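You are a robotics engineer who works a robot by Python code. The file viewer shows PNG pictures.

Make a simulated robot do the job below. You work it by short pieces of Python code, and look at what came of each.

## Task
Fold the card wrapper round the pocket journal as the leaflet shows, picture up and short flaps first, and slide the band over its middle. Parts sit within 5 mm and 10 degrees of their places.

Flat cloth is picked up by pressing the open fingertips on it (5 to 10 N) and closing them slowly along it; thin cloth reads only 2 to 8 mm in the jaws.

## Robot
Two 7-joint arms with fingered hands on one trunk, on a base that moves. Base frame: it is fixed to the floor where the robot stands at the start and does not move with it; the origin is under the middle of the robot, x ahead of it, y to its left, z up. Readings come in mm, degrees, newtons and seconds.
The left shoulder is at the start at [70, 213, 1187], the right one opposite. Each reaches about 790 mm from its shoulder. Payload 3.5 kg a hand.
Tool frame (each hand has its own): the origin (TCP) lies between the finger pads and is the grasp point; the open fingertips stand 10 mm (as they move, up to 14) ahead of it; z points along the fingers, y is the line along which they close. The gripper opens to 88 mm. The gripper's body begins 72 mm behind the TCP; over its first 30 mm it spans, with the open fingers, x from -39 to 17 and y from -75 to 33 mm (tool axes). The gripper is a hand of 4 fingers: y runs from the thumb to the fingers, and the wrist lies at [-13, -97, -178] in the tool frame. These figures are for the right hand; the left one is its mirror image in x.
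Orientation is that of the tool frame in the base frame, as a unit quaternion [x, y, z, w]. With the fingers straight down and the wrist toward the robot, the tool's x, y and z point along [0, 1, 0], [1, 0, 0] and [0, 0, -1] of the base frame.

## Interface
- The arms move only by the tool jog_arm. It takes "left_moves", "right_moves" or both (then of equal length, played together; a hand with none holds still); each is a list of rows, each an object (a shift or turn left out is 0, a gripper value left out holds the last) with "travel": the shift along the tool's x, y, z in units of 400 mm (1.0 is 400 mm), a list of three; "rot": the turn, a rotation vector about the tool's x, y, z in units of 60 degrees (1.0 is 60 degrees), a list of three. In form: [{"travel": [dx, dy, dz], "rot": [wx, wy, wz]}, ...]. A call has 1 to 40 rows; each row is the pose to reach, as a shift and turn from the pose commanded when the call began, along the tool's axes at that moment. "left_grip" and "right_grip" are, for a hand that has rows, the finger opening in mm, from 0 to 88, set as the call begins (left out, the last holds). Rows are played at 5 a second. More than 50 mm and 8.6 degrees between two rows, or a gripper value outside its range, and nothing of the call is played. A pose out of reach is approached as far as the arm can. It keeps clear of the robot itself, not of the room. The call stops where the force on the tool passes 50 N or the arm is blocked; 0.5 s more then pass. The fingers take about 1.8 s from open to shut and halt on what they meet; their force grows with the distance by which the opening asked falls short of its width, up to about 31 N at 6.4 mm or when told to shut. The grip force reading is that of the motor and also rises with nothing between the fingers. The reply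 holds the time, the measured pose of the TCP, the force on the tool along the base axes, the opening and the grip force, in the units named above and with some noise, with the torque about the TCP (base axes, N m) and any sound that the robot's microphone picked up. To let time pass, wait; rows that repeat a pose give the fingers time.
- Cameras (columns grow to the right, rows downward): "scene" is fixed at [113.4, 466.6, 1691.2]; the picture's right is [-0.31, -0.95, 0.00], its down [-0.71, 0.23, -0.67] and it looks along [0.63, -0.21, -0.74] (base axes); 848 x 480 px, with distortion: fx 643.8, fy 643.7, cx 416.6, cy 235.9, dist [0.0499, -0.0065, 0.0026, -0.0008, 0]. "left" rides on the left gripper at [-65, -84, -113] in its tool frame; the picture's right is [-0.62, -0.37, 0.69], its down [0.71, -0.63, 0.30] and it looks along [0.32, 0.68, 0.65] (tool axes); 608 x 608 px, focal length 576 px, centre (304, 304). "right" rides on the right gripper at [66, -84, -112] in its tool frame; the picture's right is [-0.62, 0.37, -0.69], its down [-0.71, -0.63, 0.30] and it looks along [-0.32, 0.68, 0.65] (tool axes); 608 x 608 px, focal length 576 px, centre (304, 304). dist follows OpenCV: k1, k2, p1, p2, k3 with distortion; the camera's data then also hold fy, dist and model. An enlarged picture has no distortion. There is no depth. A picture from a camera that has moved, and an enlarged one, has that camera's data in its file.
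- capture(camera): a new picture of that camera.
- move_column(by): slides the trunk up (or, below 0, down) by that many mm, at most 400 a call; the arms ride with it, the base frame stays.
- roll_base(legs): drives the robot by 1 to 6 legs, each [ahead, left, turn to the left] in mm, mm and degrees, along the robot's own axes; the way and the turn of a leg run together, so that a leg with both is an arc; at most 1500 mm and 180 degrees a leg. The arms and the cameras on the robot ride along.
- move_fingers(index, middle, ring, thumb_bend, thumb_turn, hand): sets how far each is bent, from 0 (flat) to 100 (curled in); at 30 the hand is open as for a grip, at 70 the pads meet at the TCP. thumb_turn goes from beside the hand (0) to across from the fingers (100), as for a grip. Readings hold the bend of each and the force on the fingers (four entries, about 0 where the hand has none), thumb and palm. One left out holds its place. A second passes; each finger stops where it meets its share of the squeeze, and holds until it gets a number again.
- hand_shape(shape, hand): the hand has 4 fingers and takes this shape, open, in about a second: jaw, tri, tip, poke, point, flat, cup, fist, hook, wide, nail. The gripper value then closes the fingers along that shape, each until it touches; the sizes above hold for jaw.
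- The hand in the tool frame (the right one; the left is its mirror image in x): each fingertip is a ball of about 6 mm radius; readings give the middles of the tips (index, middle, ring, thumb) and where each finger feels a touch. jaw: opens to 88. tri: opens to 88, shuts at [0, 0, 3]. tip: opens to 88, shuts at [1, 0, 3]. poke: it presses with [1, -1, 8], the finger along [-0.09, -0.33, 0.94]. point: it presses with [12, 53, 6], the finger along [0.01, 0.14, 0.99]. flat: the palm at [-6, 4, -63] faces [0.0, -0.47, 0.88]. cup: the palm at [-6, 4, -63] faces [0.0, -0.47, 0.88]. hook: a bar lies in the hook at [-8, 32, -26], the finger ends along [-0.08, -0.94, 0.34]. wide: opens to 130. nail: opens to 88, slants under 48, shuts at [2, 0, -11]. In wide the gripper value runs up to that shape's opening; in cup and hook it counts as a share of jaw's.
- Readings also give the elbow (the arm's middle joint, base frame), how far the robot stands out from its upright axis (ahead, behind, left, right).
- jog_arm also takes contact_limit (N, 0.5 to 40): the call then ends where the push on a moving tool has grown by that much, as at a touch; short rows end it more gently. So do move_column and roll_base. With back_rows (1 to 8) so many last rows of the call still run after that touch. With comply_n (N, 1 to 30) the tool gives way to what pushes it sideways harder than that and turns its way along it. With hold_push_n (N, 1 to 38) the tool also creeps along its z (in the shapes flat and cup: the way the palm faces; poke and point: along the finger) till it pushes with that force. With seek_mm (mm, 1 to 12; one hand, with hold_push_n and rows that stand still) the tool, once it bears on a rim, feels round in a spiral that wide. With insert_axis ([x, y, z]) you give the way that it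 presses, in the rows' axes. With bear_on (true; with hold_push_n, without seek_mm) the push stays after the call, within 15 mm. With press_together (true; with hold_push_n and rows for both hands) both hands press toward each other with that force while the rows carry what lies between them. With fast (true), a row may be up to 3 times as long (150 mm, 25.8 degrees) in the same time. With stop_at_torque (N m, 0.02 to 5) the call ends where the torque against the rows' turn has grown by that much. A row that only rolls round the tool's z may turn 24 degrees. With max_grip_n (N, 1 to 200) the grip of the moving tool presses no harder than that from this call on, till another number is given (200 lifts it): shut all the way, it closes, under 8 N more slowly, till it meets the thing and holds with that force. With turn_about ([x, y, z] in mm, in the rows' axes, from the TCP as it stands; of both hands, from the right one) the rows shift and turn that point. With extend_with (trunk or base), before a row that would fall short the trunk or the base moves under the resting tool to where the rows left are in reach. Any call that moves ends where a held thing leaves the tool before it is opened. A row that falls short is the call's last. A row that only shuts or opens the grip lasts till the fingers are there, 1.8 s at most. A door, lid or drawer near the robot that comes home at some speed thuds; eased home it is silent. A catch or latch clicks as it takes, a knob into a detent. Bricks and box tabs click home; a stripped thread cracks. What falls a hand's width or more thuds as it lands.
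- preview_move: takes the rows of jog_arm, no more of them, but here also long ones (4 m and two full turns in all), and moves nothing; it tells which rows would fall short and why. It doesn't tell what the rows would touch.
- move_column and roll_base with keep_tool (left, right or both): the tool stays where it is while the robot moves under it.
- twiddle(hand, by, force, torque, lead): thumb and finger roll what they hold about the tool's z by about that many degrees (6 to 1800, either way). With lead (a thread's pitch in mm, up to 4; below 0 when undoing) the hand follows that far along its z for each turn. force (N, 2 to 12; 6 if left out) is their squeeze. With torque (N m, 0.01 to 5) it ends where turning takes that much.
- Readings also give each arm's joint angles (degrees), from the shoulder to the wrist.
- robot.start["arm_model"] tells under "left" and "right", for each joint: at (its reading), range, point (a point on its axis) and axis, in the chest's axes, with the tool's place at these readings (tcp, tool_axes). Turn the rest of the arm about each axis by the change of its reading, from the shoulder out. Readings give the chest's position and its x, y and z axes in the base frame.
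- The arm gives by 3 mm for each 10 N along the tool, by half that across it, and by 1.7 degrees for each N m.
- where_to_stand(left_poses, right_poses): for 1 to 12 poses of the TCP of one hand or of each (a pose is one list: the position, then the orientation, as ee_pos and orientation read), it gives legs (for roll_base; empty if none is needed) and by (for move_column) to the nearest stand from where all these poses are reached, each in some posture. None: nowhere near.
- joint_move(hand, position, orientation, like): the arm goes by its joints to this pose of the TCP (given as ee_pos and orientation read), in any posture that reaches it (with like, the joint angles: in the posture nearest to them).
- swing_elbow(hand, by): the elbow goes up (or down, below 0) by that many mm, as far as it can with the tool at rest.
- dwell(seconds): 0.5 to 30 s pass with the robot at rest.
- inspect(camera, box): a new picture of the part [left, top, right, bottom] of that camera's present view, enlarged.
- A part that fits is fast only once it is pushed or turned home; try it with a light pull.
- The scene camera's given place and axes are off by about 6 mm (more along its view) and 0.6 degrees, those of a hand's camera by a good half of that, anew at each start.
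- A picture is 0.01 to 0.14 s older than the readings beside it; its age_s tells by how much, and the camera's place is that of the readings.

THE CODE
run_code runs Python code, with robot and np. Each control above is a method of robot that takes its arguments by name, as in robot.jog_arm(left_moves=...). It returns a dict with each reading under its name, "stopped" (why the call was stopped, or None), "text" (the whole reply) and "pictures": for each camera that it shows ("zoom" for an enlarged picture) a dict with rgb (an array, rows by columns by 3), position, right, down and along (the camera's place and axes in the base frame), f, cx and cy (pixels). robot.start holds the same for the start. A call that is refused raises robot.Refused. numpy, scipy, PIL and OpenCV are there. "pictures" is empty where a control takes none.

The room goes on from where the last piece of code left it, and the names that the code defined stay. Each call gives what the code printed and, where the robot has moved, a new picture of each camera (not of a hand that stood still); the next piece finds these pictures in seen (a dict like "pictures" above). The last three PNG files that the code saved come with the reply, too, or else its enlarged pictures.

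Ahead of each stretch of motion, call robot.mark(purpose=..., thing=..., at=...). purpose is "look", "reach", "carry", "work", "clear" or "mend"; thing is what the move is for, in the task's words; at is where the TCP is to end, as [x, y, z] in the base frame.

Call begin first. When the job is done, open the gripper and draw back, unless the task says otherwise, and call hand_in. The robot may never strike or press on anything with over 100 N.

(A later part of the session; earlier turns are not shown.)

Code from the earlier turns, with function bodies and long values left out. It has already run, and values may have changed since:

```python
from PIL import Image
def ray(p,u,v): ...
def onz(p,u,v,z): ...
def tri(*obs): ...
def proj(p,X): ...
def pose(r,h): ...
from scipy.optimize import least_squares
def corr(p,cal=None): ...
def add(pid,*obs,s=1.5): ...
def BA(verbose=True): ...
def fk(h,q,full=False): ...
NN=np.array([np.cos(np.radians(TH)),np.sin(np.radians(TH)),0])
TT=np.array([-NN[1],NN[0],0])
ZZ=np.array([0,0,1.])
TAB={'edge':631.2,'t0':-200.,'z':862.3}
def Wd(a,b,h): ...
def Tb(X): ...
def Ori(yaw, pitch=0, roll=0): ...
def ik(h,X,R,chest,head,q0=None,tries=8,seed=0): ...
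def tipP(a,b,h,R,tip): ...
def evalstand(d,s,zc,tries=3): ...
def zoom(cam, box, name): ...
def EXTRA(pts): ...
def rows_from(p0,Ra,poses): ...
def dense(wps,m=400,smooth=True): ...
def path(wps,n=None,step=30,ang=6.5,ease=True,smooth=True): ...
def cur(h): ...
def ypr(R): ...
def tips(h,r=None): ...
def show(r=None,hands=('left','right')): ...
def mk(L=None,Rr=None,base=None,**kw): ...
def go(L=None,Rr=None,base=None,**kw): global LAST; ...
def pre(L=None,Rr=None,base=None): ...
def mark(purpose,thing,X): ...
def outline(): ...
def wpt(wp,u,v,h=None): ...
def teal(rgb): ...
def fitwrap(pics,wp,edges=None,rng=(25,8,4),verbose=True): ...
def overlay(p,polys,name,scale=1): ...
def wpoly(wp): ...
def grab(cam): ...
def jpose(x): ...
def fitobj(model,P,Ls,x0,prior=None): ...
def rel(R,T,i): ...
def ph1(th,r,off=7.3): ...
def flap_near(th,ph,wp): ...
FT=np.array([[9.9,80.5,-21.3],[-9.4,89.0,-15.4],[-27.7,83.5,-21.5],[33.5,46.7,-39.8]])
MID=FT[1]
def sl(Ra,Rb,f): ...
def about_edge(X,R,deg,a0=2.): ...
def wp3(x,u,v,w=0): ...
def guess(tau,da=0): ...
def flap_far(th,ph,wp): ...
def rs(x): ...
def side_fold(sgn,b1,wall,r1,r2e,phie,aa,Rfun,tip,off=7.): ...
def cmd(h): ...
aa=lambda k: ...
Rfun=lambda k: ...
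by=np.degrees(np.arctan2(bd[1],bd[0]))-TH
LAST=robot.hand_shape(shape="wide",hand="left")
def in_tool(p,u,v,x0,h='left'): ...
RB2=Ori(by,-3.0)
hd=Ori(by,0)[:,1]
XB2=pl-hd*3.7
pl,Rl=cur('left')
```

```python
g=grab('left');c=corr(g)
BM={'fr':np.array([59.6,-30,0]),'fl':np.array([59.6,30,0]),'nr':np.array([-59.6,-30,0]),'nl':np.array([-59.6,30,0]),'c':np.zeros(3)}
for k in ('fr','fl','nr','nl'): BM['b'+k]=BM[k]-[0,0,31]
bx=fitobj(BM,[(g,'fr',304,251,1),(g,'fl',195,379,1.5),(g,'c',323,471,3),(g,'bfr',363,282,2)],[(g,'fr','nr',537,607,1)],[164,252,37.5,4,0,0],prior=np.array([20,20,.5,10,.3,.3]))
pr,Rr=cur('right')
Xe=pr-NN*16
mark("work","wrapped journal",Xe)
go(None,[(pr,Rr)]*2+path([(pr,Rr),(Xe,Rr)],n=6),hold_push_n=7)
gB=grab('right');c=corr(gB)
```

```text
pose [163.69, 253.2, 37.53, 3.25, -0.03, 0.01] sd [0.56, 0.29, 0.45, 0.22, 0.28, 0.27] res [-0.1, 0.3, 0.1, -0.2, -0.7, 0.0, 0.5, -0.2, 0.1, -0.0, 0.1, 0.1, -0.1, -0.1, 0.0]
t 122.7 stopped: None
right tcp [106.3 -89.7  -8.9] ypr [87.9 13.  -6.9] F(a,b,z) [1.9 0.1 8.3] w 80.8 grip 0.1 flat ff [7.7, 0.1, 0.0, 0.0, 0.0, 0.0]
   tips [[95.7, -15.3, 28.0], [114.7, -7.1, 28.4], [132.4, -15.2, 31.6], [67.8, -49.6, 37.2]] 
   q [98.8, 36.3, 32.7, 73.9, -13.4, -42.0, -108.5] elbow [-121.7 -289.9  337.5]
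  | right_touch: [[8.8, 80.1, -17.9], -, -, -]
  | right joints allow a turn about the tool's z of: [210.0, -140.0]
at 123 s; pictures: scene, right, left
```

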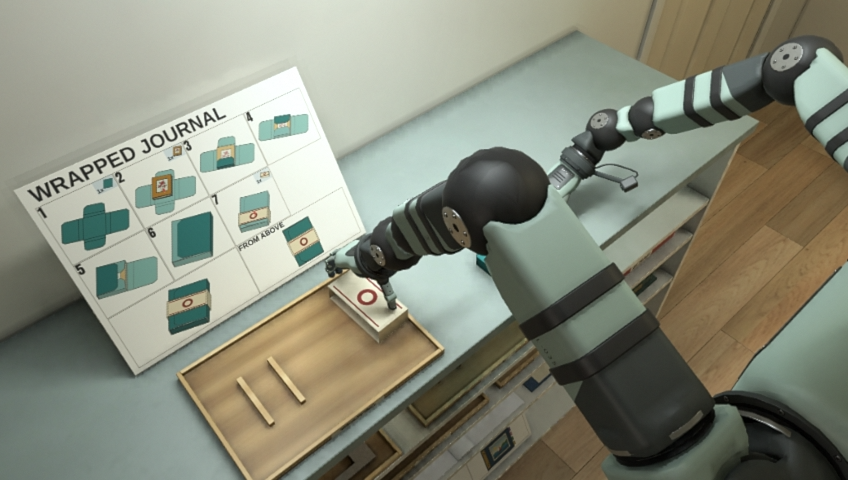

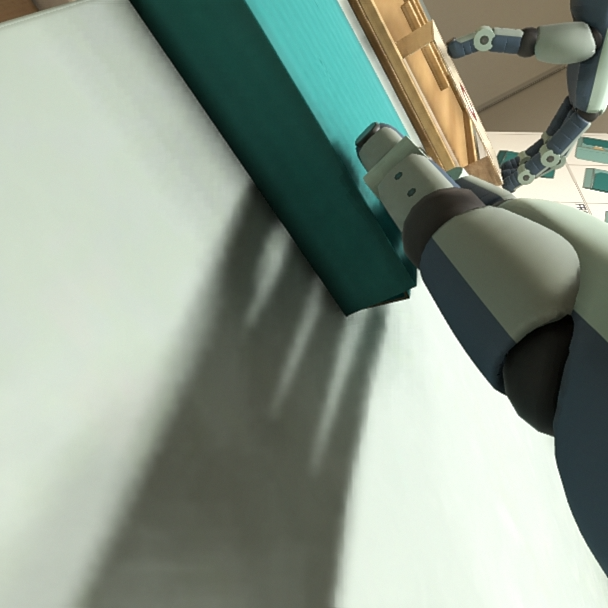

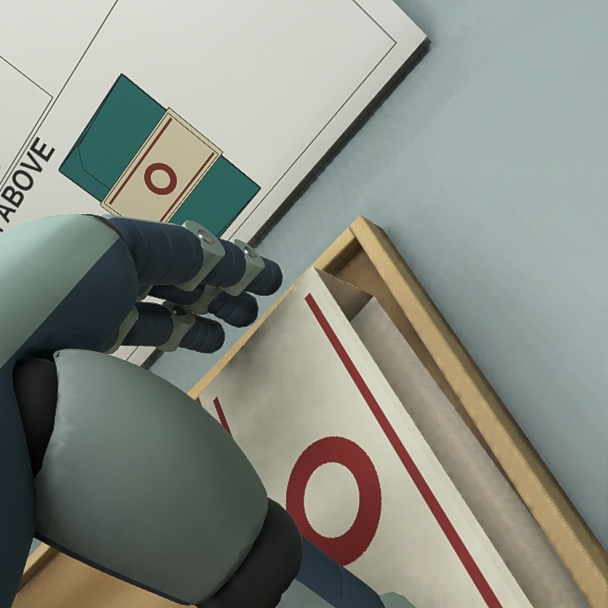

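```python
g=grab('left')
bx=fitobj(BM,[(g,'fr',315,267,1),(g,'fl',199,399,2),(g,'c',334,499,3),(g,'bfr',373,296,2)],[(g,'fr','nr',530,607,1)],[154,252,37.5,4,0,0],prior=np.array([20,20,.5,10,.3,.3]))
pl,Rl=cur('left');pr,Rr=cur('right')
RG=Ori(bx[3]-90,0);XG=Wd(*bx[:3])-RG[:,0]*4-ZZ*3
PL=[(pl+ZZ*8,Rl)]+path([(pl+ZZ*8,Rl),(pl+ZZ*26,sl(Rl,RG,.08)),(XG+ZZ*40,sl(Rl,RG,.85)),(XG+ZZ*26,RG)],n=19)
Rh=Ori(72,15,0)
wp=[(pr,Rr),(tipP(113,-4,41,Rr,MID),Rr),(tipP(95,4,42.5,sl(Rr,Rh,.3),MID),sl(Rr,Rh,.3)),(tipP(20,6,43,Rh,MID),Rh),(tipP(-30,5,42,Rh,MID),Rh),(tipP(-34,4,35.5,Rh,MID),Rh)]
PR=[(pr+ZZ*3,Rr)]+path([(pr+ZZ*3,Rr)]+wp[1:],n=19)
for X,R_ in PR: print([Tb(X+R_@t).round(0).tolist() for t in FT])
B_={'right':cmd('right')}
r=robot.preview_move(**mk(PL,PR,base=B_));print(r['text'][:200])
mark("mend","band",XG)
if 'every row is in reach' in r['text']: go(PL,PR,base=B_,left_grip=100)
```

```text
pose [154.53, 253.09, 37.57, 2.59, -0.04, 0.02] sd [0.53, 0.29, 0.46, 0.23, 0.28, 0.28] res [-0.8, 0.5, 0.6, -1.5, -0.6, 0.6, 1.0, 0.4, 0.3, 0.0, 0.1, 0.1, -0.1, -0.1, 0.1]
[[95.0, -16.0, 31.0], [114.0, -7.0, 30.0], [132.0, -14.0, 37.0], [68.0, -52.0, 39.0]]
[[94.0, -15.0, 33.0], [114.0, -6.0, 32.0], [132.0, -14.0, 38.0], [68.0, -51.0, 41.0]]
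[[94.0, -14.0, 38.0], [114.0, -6.0, 37.0], [131.0, -13.0, 43.0], [68.0, -51.0, 46.0]]
[[93.0, -12.0, 43.0], [113.0, -3.0, 41.0], [130.0, -11.0, 48.0], [66.0, -48.0, 50.0]]
[[85.0, -7.0, 44.0], [106.0, 1.0, 42.0], [123.0, -7.0, 48.0], [58.0, -42.0, 51.0]]
[[76.0, -4.0, 44.0], [96.0, 4.0, 42.0], [113.0, -5.0, 49.0], [47.0, -38.0, 52.0]]
[[66.0, -2.0, 45.0], [87.0, 5.0, 43.0], [103.0, -4.0, 49.0], [37.0, -35.0, 53.0]]
[[56.0, -0.0, 45.0], [77.0, 6.0, 43.0], [93.0, -4.0, 49.0], [26.0, -33.0, 53.0]]
[[45.0, 1.0, 46.0], [66.0, 7.0, 43.0], [83.0, -3.0, 49.0], [15.0, -31.0, 54.0]]
[[35.0, 2.0, 46.0], [56.0, 7.0, 43.0], [72.0, -3.0, 48.0], [4.0, -29.0, 54.0]]
[[25.0, 3.0, 46.0], [46.0, 7.0, 43.0], [62.0, -4.0, 48.0], [-7.0, -28.0, 55.0]]
[[15.0, 3.0, 46.0], [36.0, 7.0, 43.0], [51.0, -4.0, 48.0], [-18.0, -27.0, 55.0]]
[[4.0, 3.0, 46.0], [25.0, 7.0, 43.0], [41.0, -5.0, 48.0], [-30.0, -26.0, 55.0]]
[[-7.0, 3.0, 46.0], [14.0, 6.0, 43.0], [29.0, -6.0, 47.0], [-41.0, -26.0, 56.0]]
[[-20.0, 3.0, 46.0], [1.0, 6.0, 43.0], [17.0, -6.0, 47.0], [-54.0, -26.0, 55.0]]
[[-33.0, 2.0, 46.0], [-11.0, 6.0, 43.0], [4.0, -7.0, 47.0], [-67.0, -26.0, 55.0]]
[[-44.0, 2.0, 46.0], [-23.0, 5.0, 42.0], [-8.0, -7.0, 47.0], [-78.0, -26.0, 55.0]]
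[[-52.0, 2.0, 45.0], [-31.0, 5.0, 41.0], [-16.0, -7.0, 46.0], [-86.0, -27.0, 54.0]]
[[-55.0, 1.0, 41.0], [-33.0, 4.0, 37.0], [-18.0, -8.0, 41.0], [-89.0, -27.0, 50.0]]
[[-55.0, 1.0, 39.0], [-34.0, 4.0, 36.0], [-19.0, -8.0, 40.0], [-89.0, -28.0, 48.0]]
every row is in reach
left fingertips at the last pose, as now bent (base frame): [[716.0, 307.0, 922.0], [729.0, 313.0, 921.0], [741.0, 319.0, 924.0], [672.0, 410.0, 923.0]]
right fingertips at the l
t 127.9 stopped: None
left tcp [149.5 253.   60.1] ypr [-87.1  -0.1   0.1] F(a,b,z) [ 1.2 -0.7  0.7] w 99.9 grip 0.0 wide ff [0.1, 0.0, 0.0, 0.0, 0.0, 0.0]
   tips [[147.2, 196.8, 60.6], [161.1, 197.4, 59.7], [174.8, 198.5, 62.2], [146.5, 308.9, 62.0]] 
   q [107.2, 14.4, 3.8, 55.8, -45.4, -47.7, -64.2] elbow [-90.7 371.3 380.9]
right tcp [-70.1 -73.1  -2.5] ypr [72.2 14.  -0.2] F(a,b,z) [-0.2 -0.   0.8] w 0.0 grip 0.1 flat ff [0.0, 0.7, 0.0, 0.0, 0.0, 0.0]
   tips [[-57.0, 0.4, 36.2], [-36.1, 3.1, 36.7], [-20.7, -10.4, 36.4], [-91.2, -26.7, 48.6]] 
   q [114.6, 58.3, 18.6, 123.7, -6.9, -7.3, -114.4] elbow [-211.1 -372.7  368.3]
  | right_touch: [-, [-8.8, 89.4, -12.3], -, -]
  | left joints allow a turn about the tool's z of: [30.0, -180.0]
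  | right joints allow a turn about the tool's z of: [70.0, -120.0]
at 128 s; pictures: scene, right, left
```

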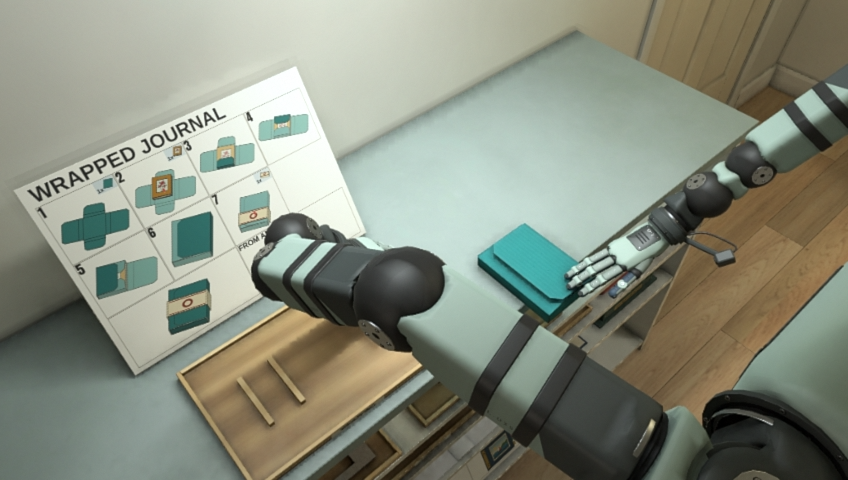

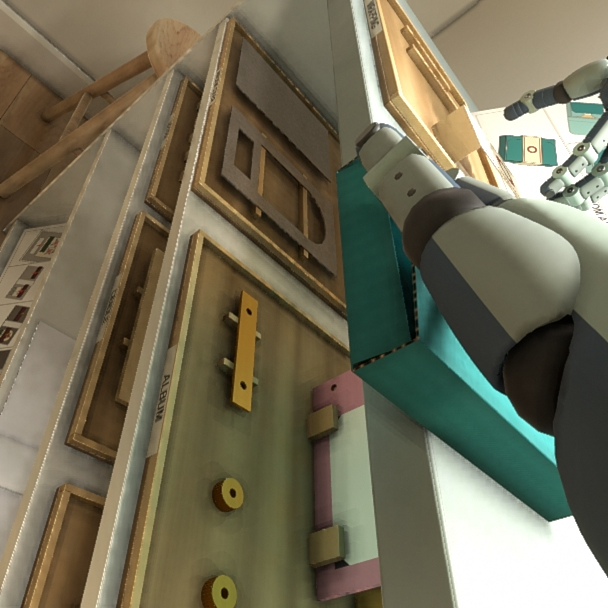

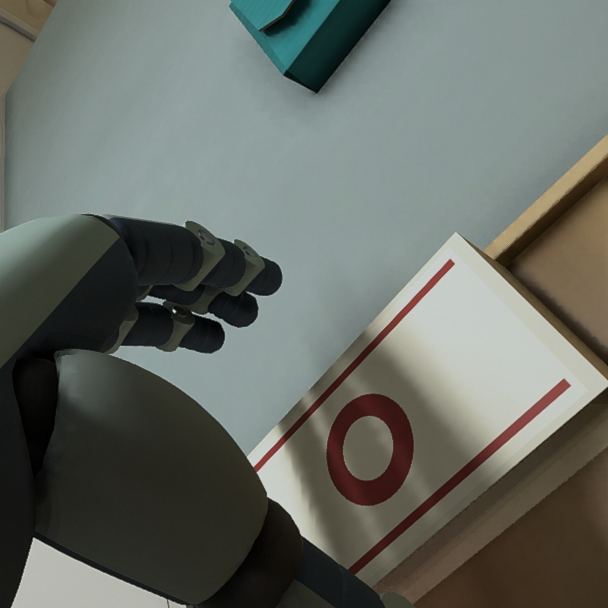

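```python
g=grab('left');gB=grab('right')
bx=fitobj(BM,[(g,'nr',457,232,1),(g,'c',370,449,3)],[(g,'fr','nr',250,453,1),(g,'fl','nl',372,587,1),(g,'fl','nl',607,388,1.5),(g,'nl','nr',607,378,1.5)],[154,252,37.5,3,0,0],prior=np.array([20,20,.5,10,.3,.3]))
s1=zoom("scene",[465,210,605,330],"a.png")
l1=zoom("left",[220,0,400,120],"b.png")
r1=zoom("right",[320,150,608,540],"c.png")
```

```text
pose [154.62, 252.65, 37.79, 2.82, -0.04, -0.16] sd [0.23, 0.3, 0.43, 0.25, 0.27, 0.28] res [0.5, 0.1, -0.5, -0.5, -0.9, 0.4, 0.4, 0.3, 0.0, 0.0, 0.6, -0.0, -0.1, -0.5]
at 128 s; pictures: a.png, b.png, c.png
```

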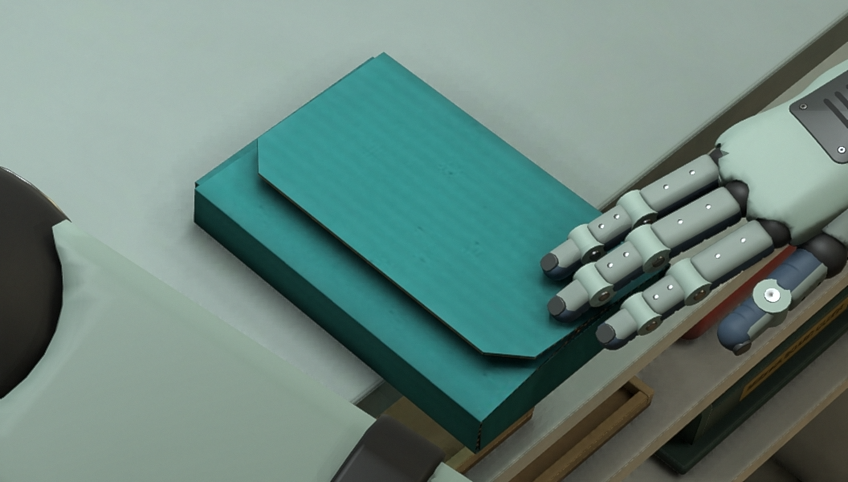

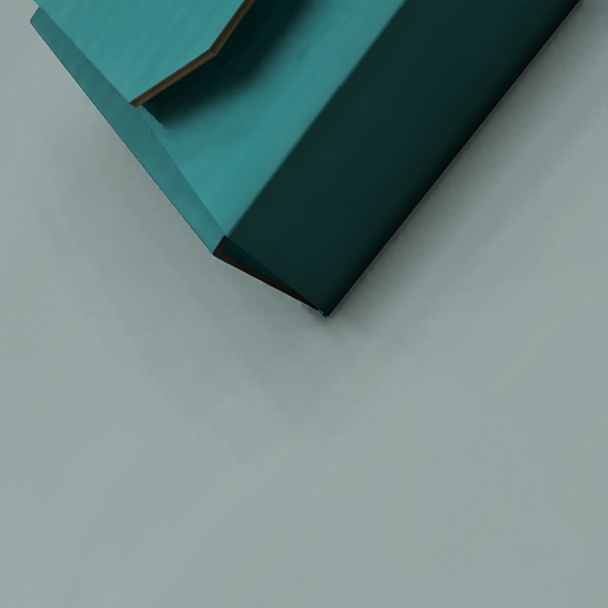

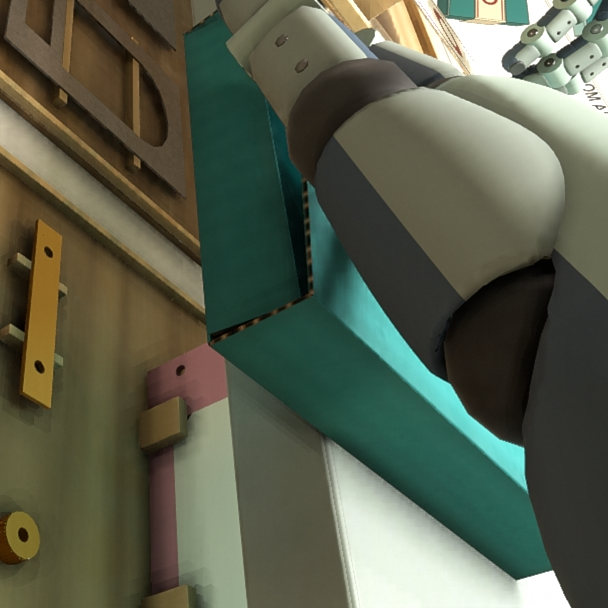

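```python
def parcel(x,tilt=0,dz=0):
    a,b,yaw,lL,lR,lF,fR=x[:7]   # leans outward in mm, rise of the top flap in degrees
    P={}
    for e,s in (('f',1),('n',-1)):
        P['bl'+e]=(s*77.8,54.7,0);P['br'+e]=(s*77.8,-54.7,0)
        P['tl'+e]=(s*77,54.7+lL,24.5);P['tr'+e]=(s*77,-54.7-lR,27.5)
        c_,s_=np.cos(np.radians(fR)),np.sin(np.radians(fR))
        P['k1'+e]=(s*74.2,-54-lR+80.7*c_,27.5+80.7*s_);P['k2'+e]=(s*60.3,-54-lR+94.6*c_,27.5+94.6*s_)
    P['wl']=(78.5+lF,52.5,21.6);P['wr']=(78.5+lF,-52.5,21.6)
    out={}
    for k,(u,v,h) in P.items():
        X=wpt([a,b,yaw],u,v,h-1.3+dz)
        if tilt: X,_=about_edge(X,np.eye(3),tilt)
        out[k]=X
    return out
def fitparcel(ob,x0,prior,lines=[],show_=True):
    C={id(o[0]):corr(o[0]) for o in ob+lines}
    def res(x):
        P=parcel(x,x[7]);r=[]
        for p,k,u,v,s in ob: r+=list((proj(C[id(p)],P[k])-[u,v])/s)
        for p,k1,k2,u,v,s in lines:
            c=C[id(p)];n=np.cross(P[k1]-c['position'],P[k2]-c['position']);n/=np.linalg.norm(n);r.append(n@ray(c,u,v)[1]*c['f']/s)
        return np.r_[r,(x-np.array(x0))/prior]
    so=least_squares(res,np.array(x0,float));sd=np.sqrt(np.diag(np.linalg.inv(so.jac.T@so.jac)))
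    print('a,b,yaw,leanL,leanR,leanF,flap,tilt',np.round(so.x,2).tolist(),'sd',np.round(sd,2).tolist())
    if show_: print('  res',np.round(so.fun,1).tolist())
    return so.x
obS=[(s1,k,u,v,2.5) for k,(u,v) in dict(trf=(384,53),wr=(374,57),wl=(195,183),tlf=(198,187),blf=(194,221),tln=(481,422),bln=(478,452),k1f=(258,140),k2f=(259,176),k2n=(484,352),k1n=(534,357)).items()]
obL=[(l1,k,u,v,4) for k,(u,v) in dict(wl=(214,254),tlf=(225,236),blf=(326,317),wr=(29,21),k1f=(133,105),k2f=(214,52)).items()]
obR=[(r1,k,u,v,4) for k,(u,v) in dict(brn=(210,343),trn=(314,295),brf=(517,578),bln=(186,33)).items()]
x0=[32,4,0,0,0,3,4,0];pr_=np.array([20,20,5,5,5,5,10,.05])
for o in (obS,obL,obR,obS+obL+obR): PX=fitparcel(o,x0,pr_)
```

```text
a,b,yaw,leanL,leanR,leanF,flap,tilt [30.61, 0.67, -0.04, 2.46, 0.88, 2.32, 4.14, -0.0] sd [0.5, 0.62, 0.25, 1.0, 1.05, 0.96, 0.85, 0.05]
  res [0.2, -0.9, -1.0, 0.7, 1.1, -0.7, -0.5, 0.3, 0.6, 0.2, 0.3, -0.6, 0.1, 1.1, -0.3, -0.3, -0.4, -0.9, -0.3, 0.6, 0.1, 0.4, -0.1, -0.2, -0.0, 0.5, 0.2, -0.1, 0.0, -0.1]
a,b,yaw,leanL,leanR,leanF,flap,tilt [29.85, 0.84, -0.35, 3.79, 0.65, 2.58, 3.71, 0.0] sd [0.5, 1.01, 0.47, 1.33, 4.19, 0.63, 1.29, 0.05]
  res [-0.9, -0.6, 0.3, -0.5, 0.2, 0.2, 1.2, 0.7, -0.1, -0.1, -0.3, 0.4, -0.1, -0.2, -0.1, 0.8, 0.1, -0.1, -0.0, 0.1]
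a,b,yaw,leanL,leanR,leanF,flap,tilt [34.17, 6.75, -0.13, 0.0, 1.35, 3.0, 4.0, 0.0] sd [0.96, 0.91, 0.49, 5.0, 1.34, 5.0, 10.0, 0.05]
  res [-1.4, -0.3, 2.2, -0.5, -0.7, 0.1, -0.8, 1.1, 0.1, 0.1, -0.0, 0.0, 0.3, 0.0, 0.0, 0.1]
a,b,yaw,leanL,leanR,leanF,flap,tilt [30.12, 1.87, -0.29, 1.79, 1.26, 2.28, 4.11, -0.0] sd [0.22, 0.4, 0.16, 0.76, 0.69, 0.46, 0.33, 0.05]
  res [0.4, -0.3, -1.0, 1.4, 0.7, -0.1, -0.5, 0.5, 0.2, 0.7, -0.1, 0.0, -0.8, 2.2, -0.3, 0.2, -0.5, -0.4, -0.8, 1.5, -0.4, 1.3, -0.3, 0.0, -0.4, -0.8, 0.6, 1.3, 1.6, 1.2, -0.8, -0.0, -1.1, 0.3, -4.2, 2.0, 0.1, 1.5, -0.9, 3.2, -2.8, 1.2, -0.1, -0.1, -0.1, 0.4, 0.3, -0.1, 0.0, -0.0]
at 128 s; pictures: none, as the robot has not moved
```

```python
pl,Rl=cur('left')
RG=Ori(bx[3]-90,0);XG=Wd(bx[0],bx[1],37.5)-RG[:,0]*4-ZZ*2.5
mark("reach","band",XG)
go(path([(pl,Rl),(XG,RG)],n=5),None,left_grip=74)
pl,Rl=cur('left')
go([(pl,Rl)]*3,None,left_grip=45,max_grip_n=6)
print(LAST['left_fingertips'],LAST['left_bend'])
zr=zoom("right",[420,60,608,248],"a.png")
```

```text
t 129.5 stopped: None
left tcp [150.8 254.1  35.6] ypr [-87.6  -0.1   0. ] F(a,b,z) [-0.3 -0.3  0. ] w 74.4 grip 0.1 wide ff [0.0, 0.0, 0.0, 0.1, 0.0, 0.0]
   tips [[147.6, 211.4, 31.2], [161.9, 211.8, 32.4], [175.6, 211.5, 34.8], [148.8, 298.2, 32.6]] 
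   q [102.7, 14.4, 4.9, 52.0, -45.0, -47.8, -65.3] elbow [-82.1 370.8 359.3]
  | right_touch: [-, [-8.4, 89.4, -12.1], -, -]
  | left joints allow a turn about the tool's z of: [30.0, -180.0]
t 131.5 stopped: None
left tcp [150.5 254.4  35.6] ypr [-87.6  -0.1   0. ] F(a,b,z) [-0.7 -0.1  0. ] w 49.9 grip 5.9 wide ff [3.7, 0.2, 1.0, 0.0, 5.2, 0.1]
   tips [[146.7, 221.7, 31.7], [161.4, 224.8, 32.9], [175.0, 223.1, 35.4], [149.4, 285.2, 34.0]] 
   q [102.8, 14.4, 4.8, 52.2, -45.1, -47.7, -65.4] elbow [-82.1 370.8 359.3]
  | left_touch: [[-5.6, 31.5, -4.7], -, [23.1, 30.6, -6.3], [0.0, -29.0, -5.7]]
  | right_touch: [-, [-9.0, 88.3, -11.1], -, -]
  | left joints allow a turn about the tool's z of: [30.0, -180.0]
[[-5.1, 32.5, 3.8], [9.7, 30.0, 2.6], [23.2, 32.3, 0.1], [0.2, -30.8, 1.6]] [46.0, 48.0, 46.0, 48.0, 100.0]
at 132 s; pictures: scene, left, a.png
```

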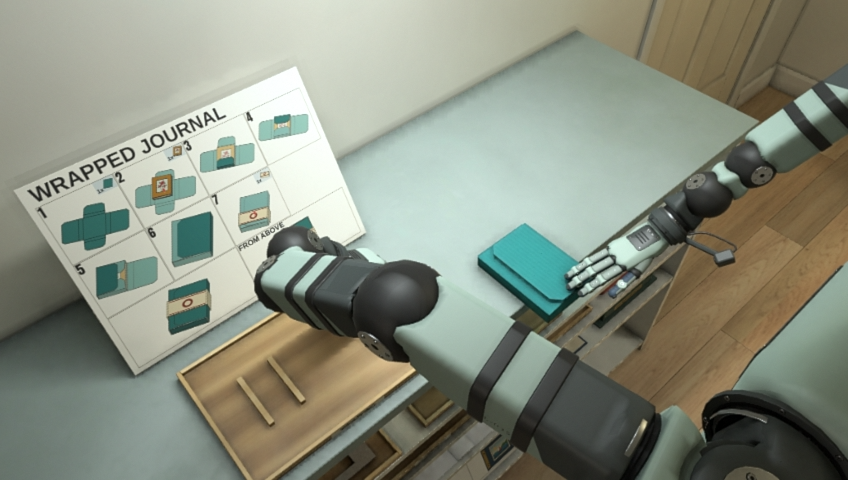

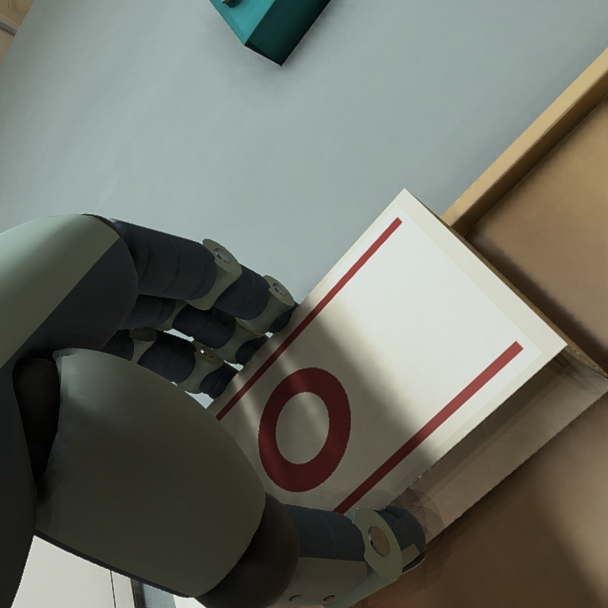

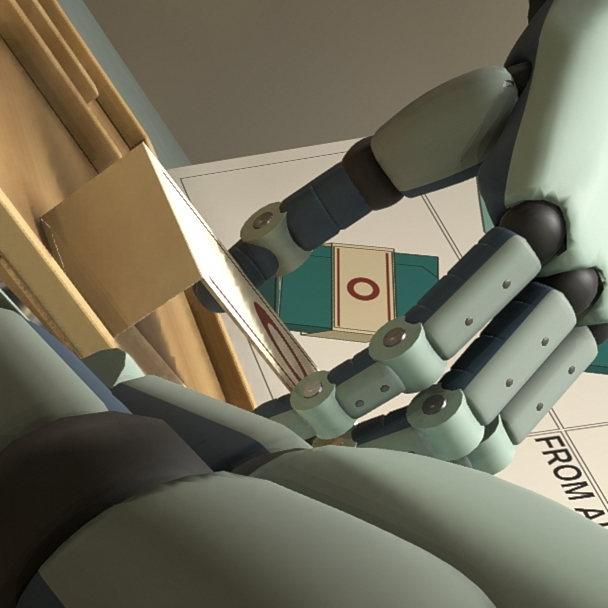

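```python
g=grab('left')
bx=fitobj(BM,[(g,'nr',404.5,188.5,1),(g,'nl',568,345,1),(g,'c',305,429,3)],[(g,'fr','nr',209,406,1),(g,'fl','nl',362,510,1.5),(g,'bnl','bfl',605,390,2),(g,'bnl','bfl',435,537,2)],[154,253,41,3,0,0],prior=np.array([20,20,3,10,5,5]))
pl,Rl=cur('left');o,Rb=jpose(bx)
HB=(Rl.T@(o-pl),Rl.T@Rb);print(HB[0])
def hand_for(x):
    o,Rb=jpose(x);R=Rb@HB[1].T;return o-R@HB[0],R
Xh,Rh_=hand_for([162,1.7,31+7,90-0.2,0,0]);print(Tb(Xh),ypr(Rh_))
wp=[(pl,Rl),(pl+ZZ*20+NN*4,sl(Rl,Rh_,.03)),(Wd(168,150,66),sl(Rl,Rh_,.5)),(Xh+ZZ*22+NN*3+TT*14,sl(Rl,Rh_,.97)),(Xh,Rh_)]
PL=path(wp,n=21)
r=robot.preview_move(**mk(PL));print(r['text'][:200])
mark("carry","band",Xh)
if 'every row is in reach' in r['text']: go(PL,None);show(hands=['right']);print(LAST['left_fingertips'])
```

```text
pose [155.52, 252.24, 40.27, 2.72, -2.55, 0.16] sd [0.18, 0.48, 0.75, 0.27, 0.46, 0.56] res [2.1, -0.1, -2.5, -1.2, -1.3, -1.1, 1.3, -5.8, 0.7, -1.2, 0.1, -0.0, -0.2, -0.0, -0.5, 0.0]
[ 4.9  2.3 -4.7]
[159.6  -3.4  33.5] [-0.6  0.1 -2.5]
every row is in reach
left fingertips at the last pose, as now bent (base frame): [[841.0, 135.0, 891.0], [833.0, 146.0, 891.0], [829.0, 160.0, 893.0], [780.0, 114.0, 892.0]]
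t 136.9 stopped: None
left tcp [159.6  -5.1  34.5] ypr [-0.6 -0.  -2.5] F(a,b,z) [ 0.3 -0.1  0.8] w 45.0 grip 3.4 wide ff [4.5, 0.1, 0.8, 0.0, 5.7, 0.1]
   tips [[189.7, -10.9, 31.6], [187.0, 3.5, 31.2], [189.7, 17.9, 33.5], [131.1, -5.6, 32.1]] 
   q [105.9, -20.3, 41.6, 59.9, 43.2, -0.8, 0.6] elbow [-104.7  180.6  372.1]
  | left_touch: [[-5.9, 30.8, -6.8], -, [23.2, 31.1, -7.7], [0.0, -28.7, -14.4]]
  | right_touch: [-, [-9.1, 86.0, -9.0], -, -]
  | left joints allow a turn about the tool's z of: [90.0, -10.0]
t 136.9 stopped: None
right tcp [-69.9 -73.   -2.4] ypr [72.2 14.1 -0.2] F(a,b,z) [-0.6  0.7  0.4] w 0.0 grip 0.0 flat ff [0.0, 0.9, 0.0, 0.0, 0.0, 0.0]
   tips [[-56.8, 0.3, 36.4], [-36.1, 1.6, 31.8], [-21.6, -10.2, 37.2], [-91.1, -26.8, 48.8]] 
   q [115.3, 58.3, 18.6, 124.0, -6.5, -7.2, -114.1] elbow [-210.2 -376.6  365.4]
  | left_touch: [[-5.9, 30.8, -6.8], -, [23.2, 31.1, -7.7], [0.0, -28.7, -14.4]]
  | right_touch: [-, [-9.1, 86.0, -9.0], -, -]
  | left joints allow a turn about the tool's z of: [90.0, -10.0]
[[-5.4, 30.2, 3.1], [9.0, 27.3, 2.9], [23.3, 29.9, 0.0], [-0.7, -28.5, 2.4]]
at 137 s; pictures: scene, left
```

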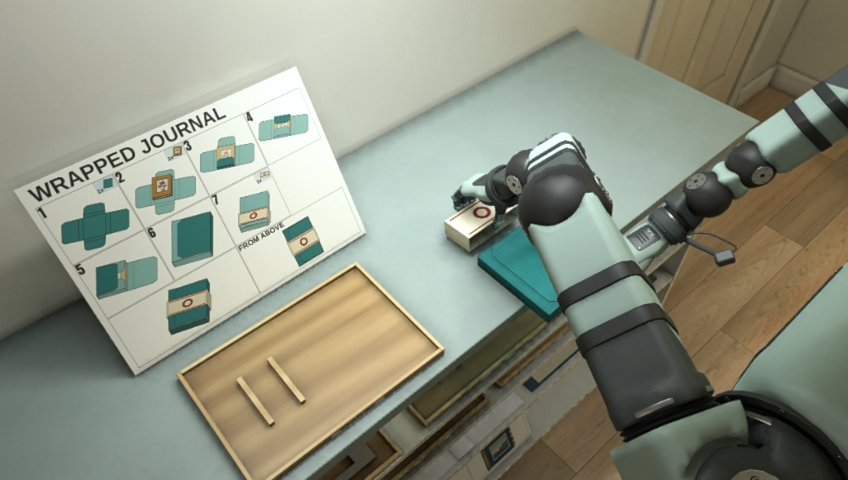

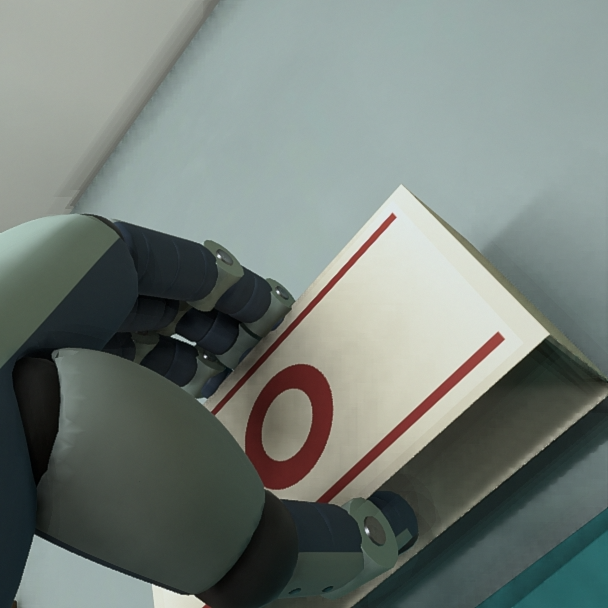

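```python
g=grab('left');s1=zoom("scene",[430,175,570,325],"a.png")
Image.fromarray(g['rgb'][160:608,160:608]).resize((1344,1344),Image.LANCZOS).save('b.png')
r1=zoom("right",[420,200,608,608],"c.png")
```

```text
at 137 s; pictures: a.png, b.png, c.png
```

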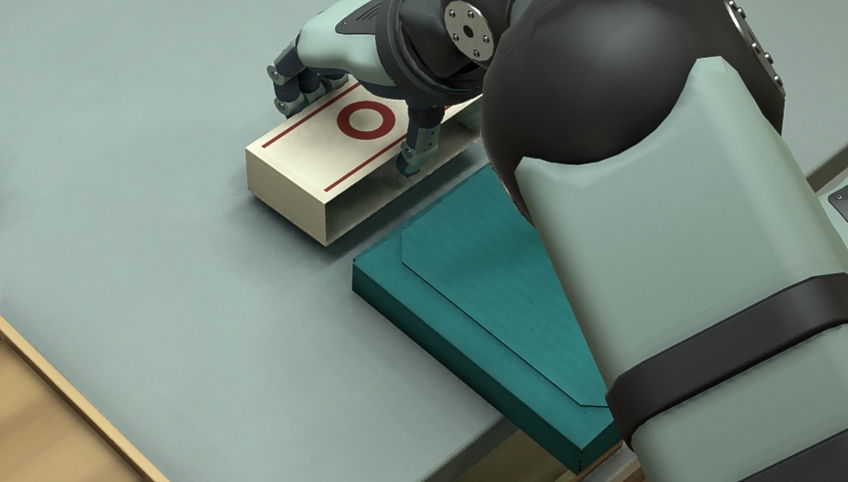

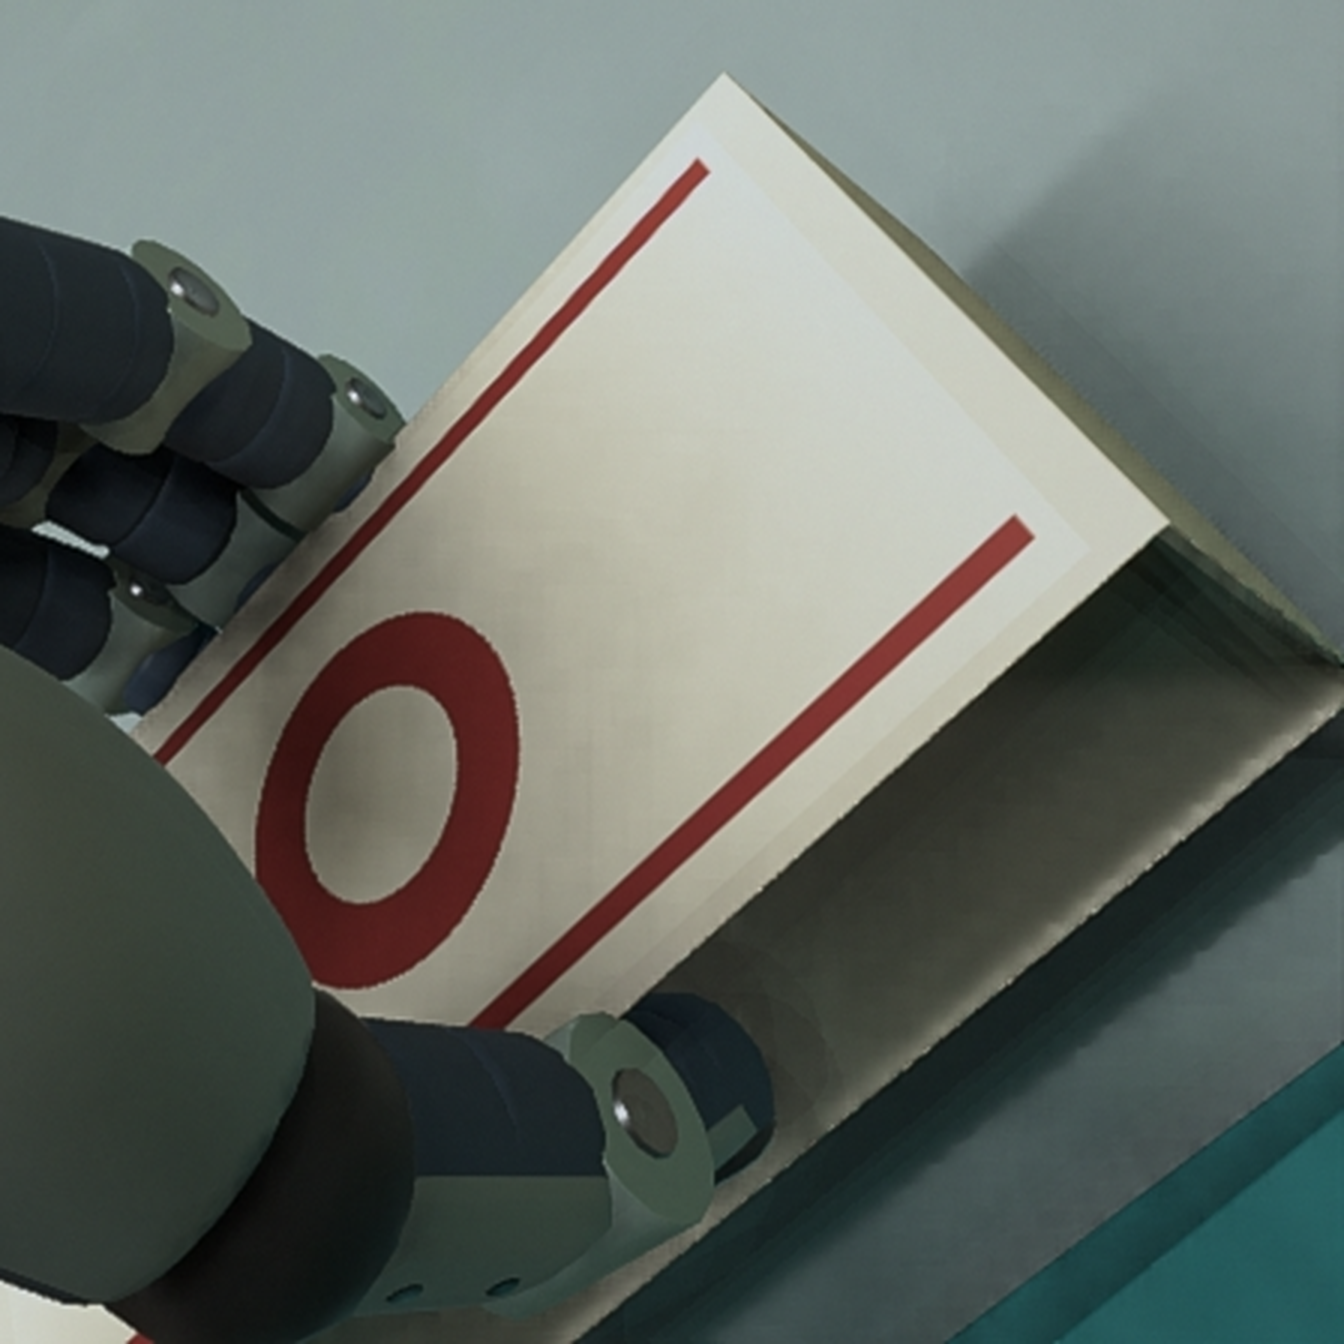

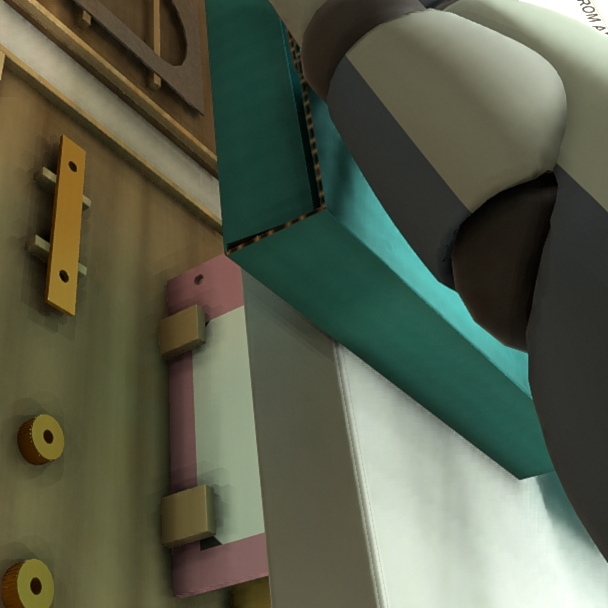

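```python
Pb=[(g,'nr',401,184,1),(g,'nl',549.3,334.3,1),(g,'c',287.3,425.3,3)];Lb=[(g,'fr','nr',205,403,1),(g,'fl','nl',370,495.7,1),(g,'bnl','bfl',607,394,1.5),(g,'bnl','bfl',351.7,607,1.5)]
Ps=[(s1,'fr',246,147,2),(s1,'fl',326,203,2),(s1,'bfr',248,189,2),(s1,'bfl',326,246,2),(s1,'c',366,120,2)]
x0=[162,1,44,90,0,7]
fitobj(BM,Pb,Lb,x0);fitobj(BM,Ps,[],x0,prior=np.array([20,20,1.5,10,3,3]));bx=fitobj(BM,Pb+Ps,Lb,x0)
obS=[(s1,k,u,v,2.5) for k,(u,v) in dict(wl=(353,259),blf=(352,291),tln=(581,450),bln=(579,476),k1f=(402,233),k2f=(402,263),k2n=(580,405)).items()]
PX=fitparcel(obS,PX,np.array([20,20,5,1.5,1,1,10,.05]))
c=corr(g);print('far wall top',Tb(onz(c,607,507,TAB['z']+21.6)),Tb(onz(c,476,607,TAB['z']+21.6)))
```

```text
pose [161.37, -1.4, 45.72, 89.61, 0.8, 5.58] sd [0.41, 0.15, 0.65, 0.25, 0.4, 0.41] res [-0.0, 0.0, -0.0, -0.1, -0.3, -0.1, -0.1, -0.2, 0.2, -0.3]
pose [163.06, -4.43, 44.04, 90.18, -0.09, 5.43] sd [1.42, 1.24, 1.48, 1.0, 1.37, 1.22] res [-0.0, 0.0, -0.2, -0.0, -0.0, 0.2, 0.1, -0.2, 0.1, 0.1, 0.1, -0.3, 0.0, 0.0, -0.0, -0.5]
pose [160.78, -1.5, 46.87, 89.73, 0.42, 5.98] sd [0.3, 0.15, 0.48, 0.24, 0.37, 0.35] res [-0.1, -0.1, 0.5, -0.6, -1.0, 0.2, -0.6, 0.9, -1.0, 0.8, -0.2, 1.1, -0.3, 0.7, -0.2, 0.7, 1.1, 0.2, 1.1, 0.3]
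a,b,yaw,leanL,leanR,leanF,flap,tilt [30.47, 1.51, 0.07, 2.32, 1.51, 2.34, -0.66, -0.0] sd [0.75, 0.76, 0.45, 1.16, 0.86, 0.84, 1.09, 0.05]
  res [0.3, -0.2, 0.0, -0.1, 0.3, -0.2, -0.1, 0.5, -0.4, 0.0, -0.3, -0.3, 0.2, 0.2, 0.0, -0.0, 0.1, 0.4, 0.2, 0.1, -0.5, -0.0]
far wall top [111.  -44.   21.6] [110.9  -9.5  21.6]
at 137 s; pictures: none, as the robot has not moved
```

```python
pl,Rl=cur('left');o,Rb=jpose([161.0,-1.5,46.2,89.7,.5,5.8])
HB=(Rl.T@(o-pl),Rl.T@Rb)
Xd,Rd=hand_for([163,2.4,31,90,0,0]);print(Tb(Xd),ypr(Rd))
PL=path([(pl,Rl),(Xd+ZZ*5,Rd)],n=4)+[(Xd+ZZ*d,Rd) for d in (2.5,1,-.5,-2,-3.5)]
mark("carry","band",Xd)
go(PL,None,contact_limit=2)
print(LAST['left_fingertips'])
s1=zoom("scene",[430,175,570,325],"a.png")
```

```text
[162.8  -1.1  19.2] [-0.5  5.8 -1.9]
t 139.3 stopped: stopped in row 9 (left hand): the force on the tool changed by as much as was asked; the commanded pose now lies on the row's line, as far along as the tool got
left tcp [163.1  -1.   20.2] ypr [-0.2  5.3 -2.3] F(a,b,z) [0.4 0.1 1. ] w 45.7 grip 3.5 wide ff [3.7, 0.0, 0.7, 0.0, 3.9, 0.0]
   tips [[194.0, -5.8, 19.6], [190.6, 8.0, 19.5], [193.0, 22.4, 22.0], [136.2, -0.5, 14.1]] 
   q [101.6, -17.9, 46.0, 61.8, 46.1, 11.8, -2.0] elbow [-96.1 188.5 356.4]
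  | left_touch: [[-6.3, 30.2, -8.5], -, [22.7, 31.0, -9.1], [-0.3, -28.6, -13.9]]
  | right_touch: [-, [-9.0, 86.9, -10.5], -, -]
  | left joints allow a turn about the tool's z of: [90.0, -20.0]
  | stopped in row 9 (left hand): the force on the tool changed by as much as was asked; the commanded pose now lies on the row's line, as far along as the tool got
[[-4.7, 30.7, 3.6], [9.0, 27.3, 2.9], [23.3, 29.9, 0.0], [0.6, -27.4, 3.5]]
at 139 s; pictures: scene, left, a.png
```

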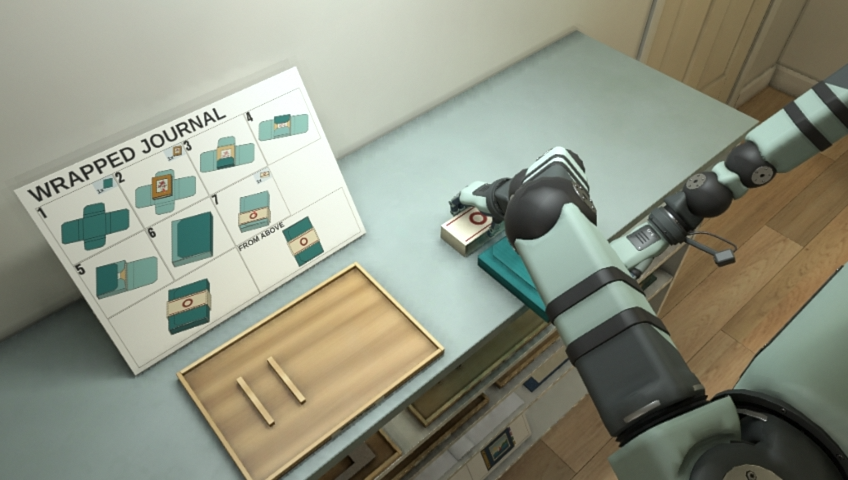

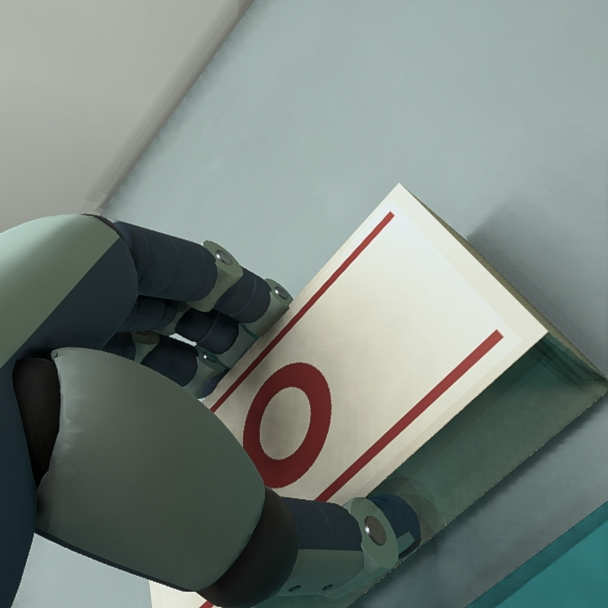

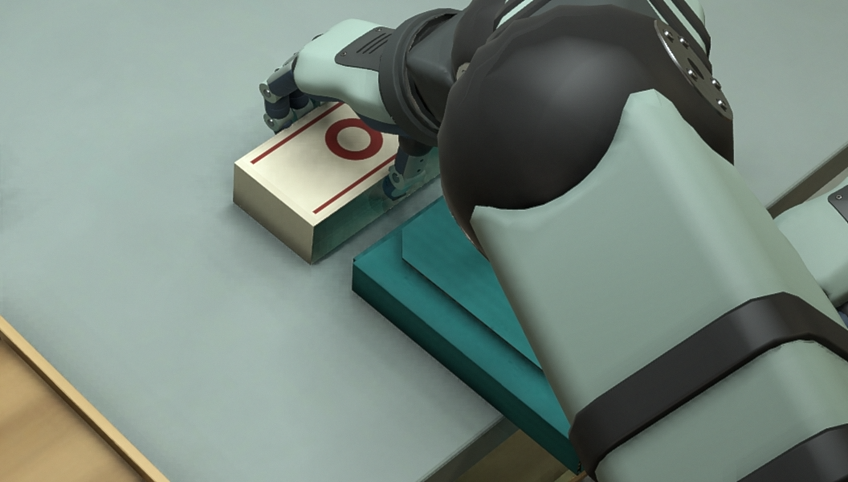

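```python
pl,Rl=cur('left')
Rp=Ori(0,0.5,0);Xu=Wd(163,-3,48)
mark("clear","band",Xu)
go([(pl,Rl)]*3+path([(pl,Rl),(pl+ZZ*16,sl(Rl,Rp,.4)),(Xu,Rp)],n=5),None,left_grip=68)
pl,Rl=cur('left')
X2=Wd(162.5,-8,45)
mark("reach","band",Wd(162.5,-8,40))
go(path([(pl,Rl),(X2,Rp)],n=4),None,left_grip=36)
print(LAST['left_fingertips'])
g=grab('left');s1=zoom("scene",[430,175,570,325],"a.png")
```

```text
t 142.4 stopped: None
left tcp [162.6  -2.   49.6] ypr [-0.3  0.6 -0. ] F(a,b,z) [-0.1 -0.2  0.5] w 68.7 grip 0.1 wide ff [0.0, 0.0, 0.1, 0.0, 0.1, 0.1]
   tips [[202.9, -6.8, 47.3], [202.2, 6.1, 47.3], [202.8, 20.7, 49.9], [121.5, -1.6, 46.1]] 
   q [104.3, -18.8, 49.8, 56.9, 51.6, 2.7, -7.3] elbow [-102.   182.   369.8]
  | right_touch: [-, [-9.4, 87.9, -10.2], -, -]
  | left joints allow a turn about the tool's z of: [90.0, -10.0]
t 143.6 stopped: None
left tcp [163.3  -9.1  43.7] ypr [0.2 0.4 0.2] F(a,b,z) [ 0.4 -0.1  0.3] w 34.3 grip 0.1 wide ff [0.0, 0.0, 0.0, 0.1, 0.0, 0.1]
   tips [[185.5, -14.1, 40.2], [186.1, -0.4, 41.0], [188.5, 14.3, 44.1], [140.2, -9.1, 41.6]] 
   q [102.8, -20.8, 49.1, 53.5, 51.8, 1.8, -7.5] elbow [-102.8  172.5  361.1]
  | right_touch: [-, [-9.1, 87.5, -10.2], -, -]
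  | left joints allow a turn about the tool's z of: [90.0, -10.0]
[[-5.1, 22.1, 3.6], [8.6, 22.8, 2.9], [23.3, 25.3, -0.2], [0.1, -23.1, 1.9]]
at 144 s; pictures: scene, left, a.png
```

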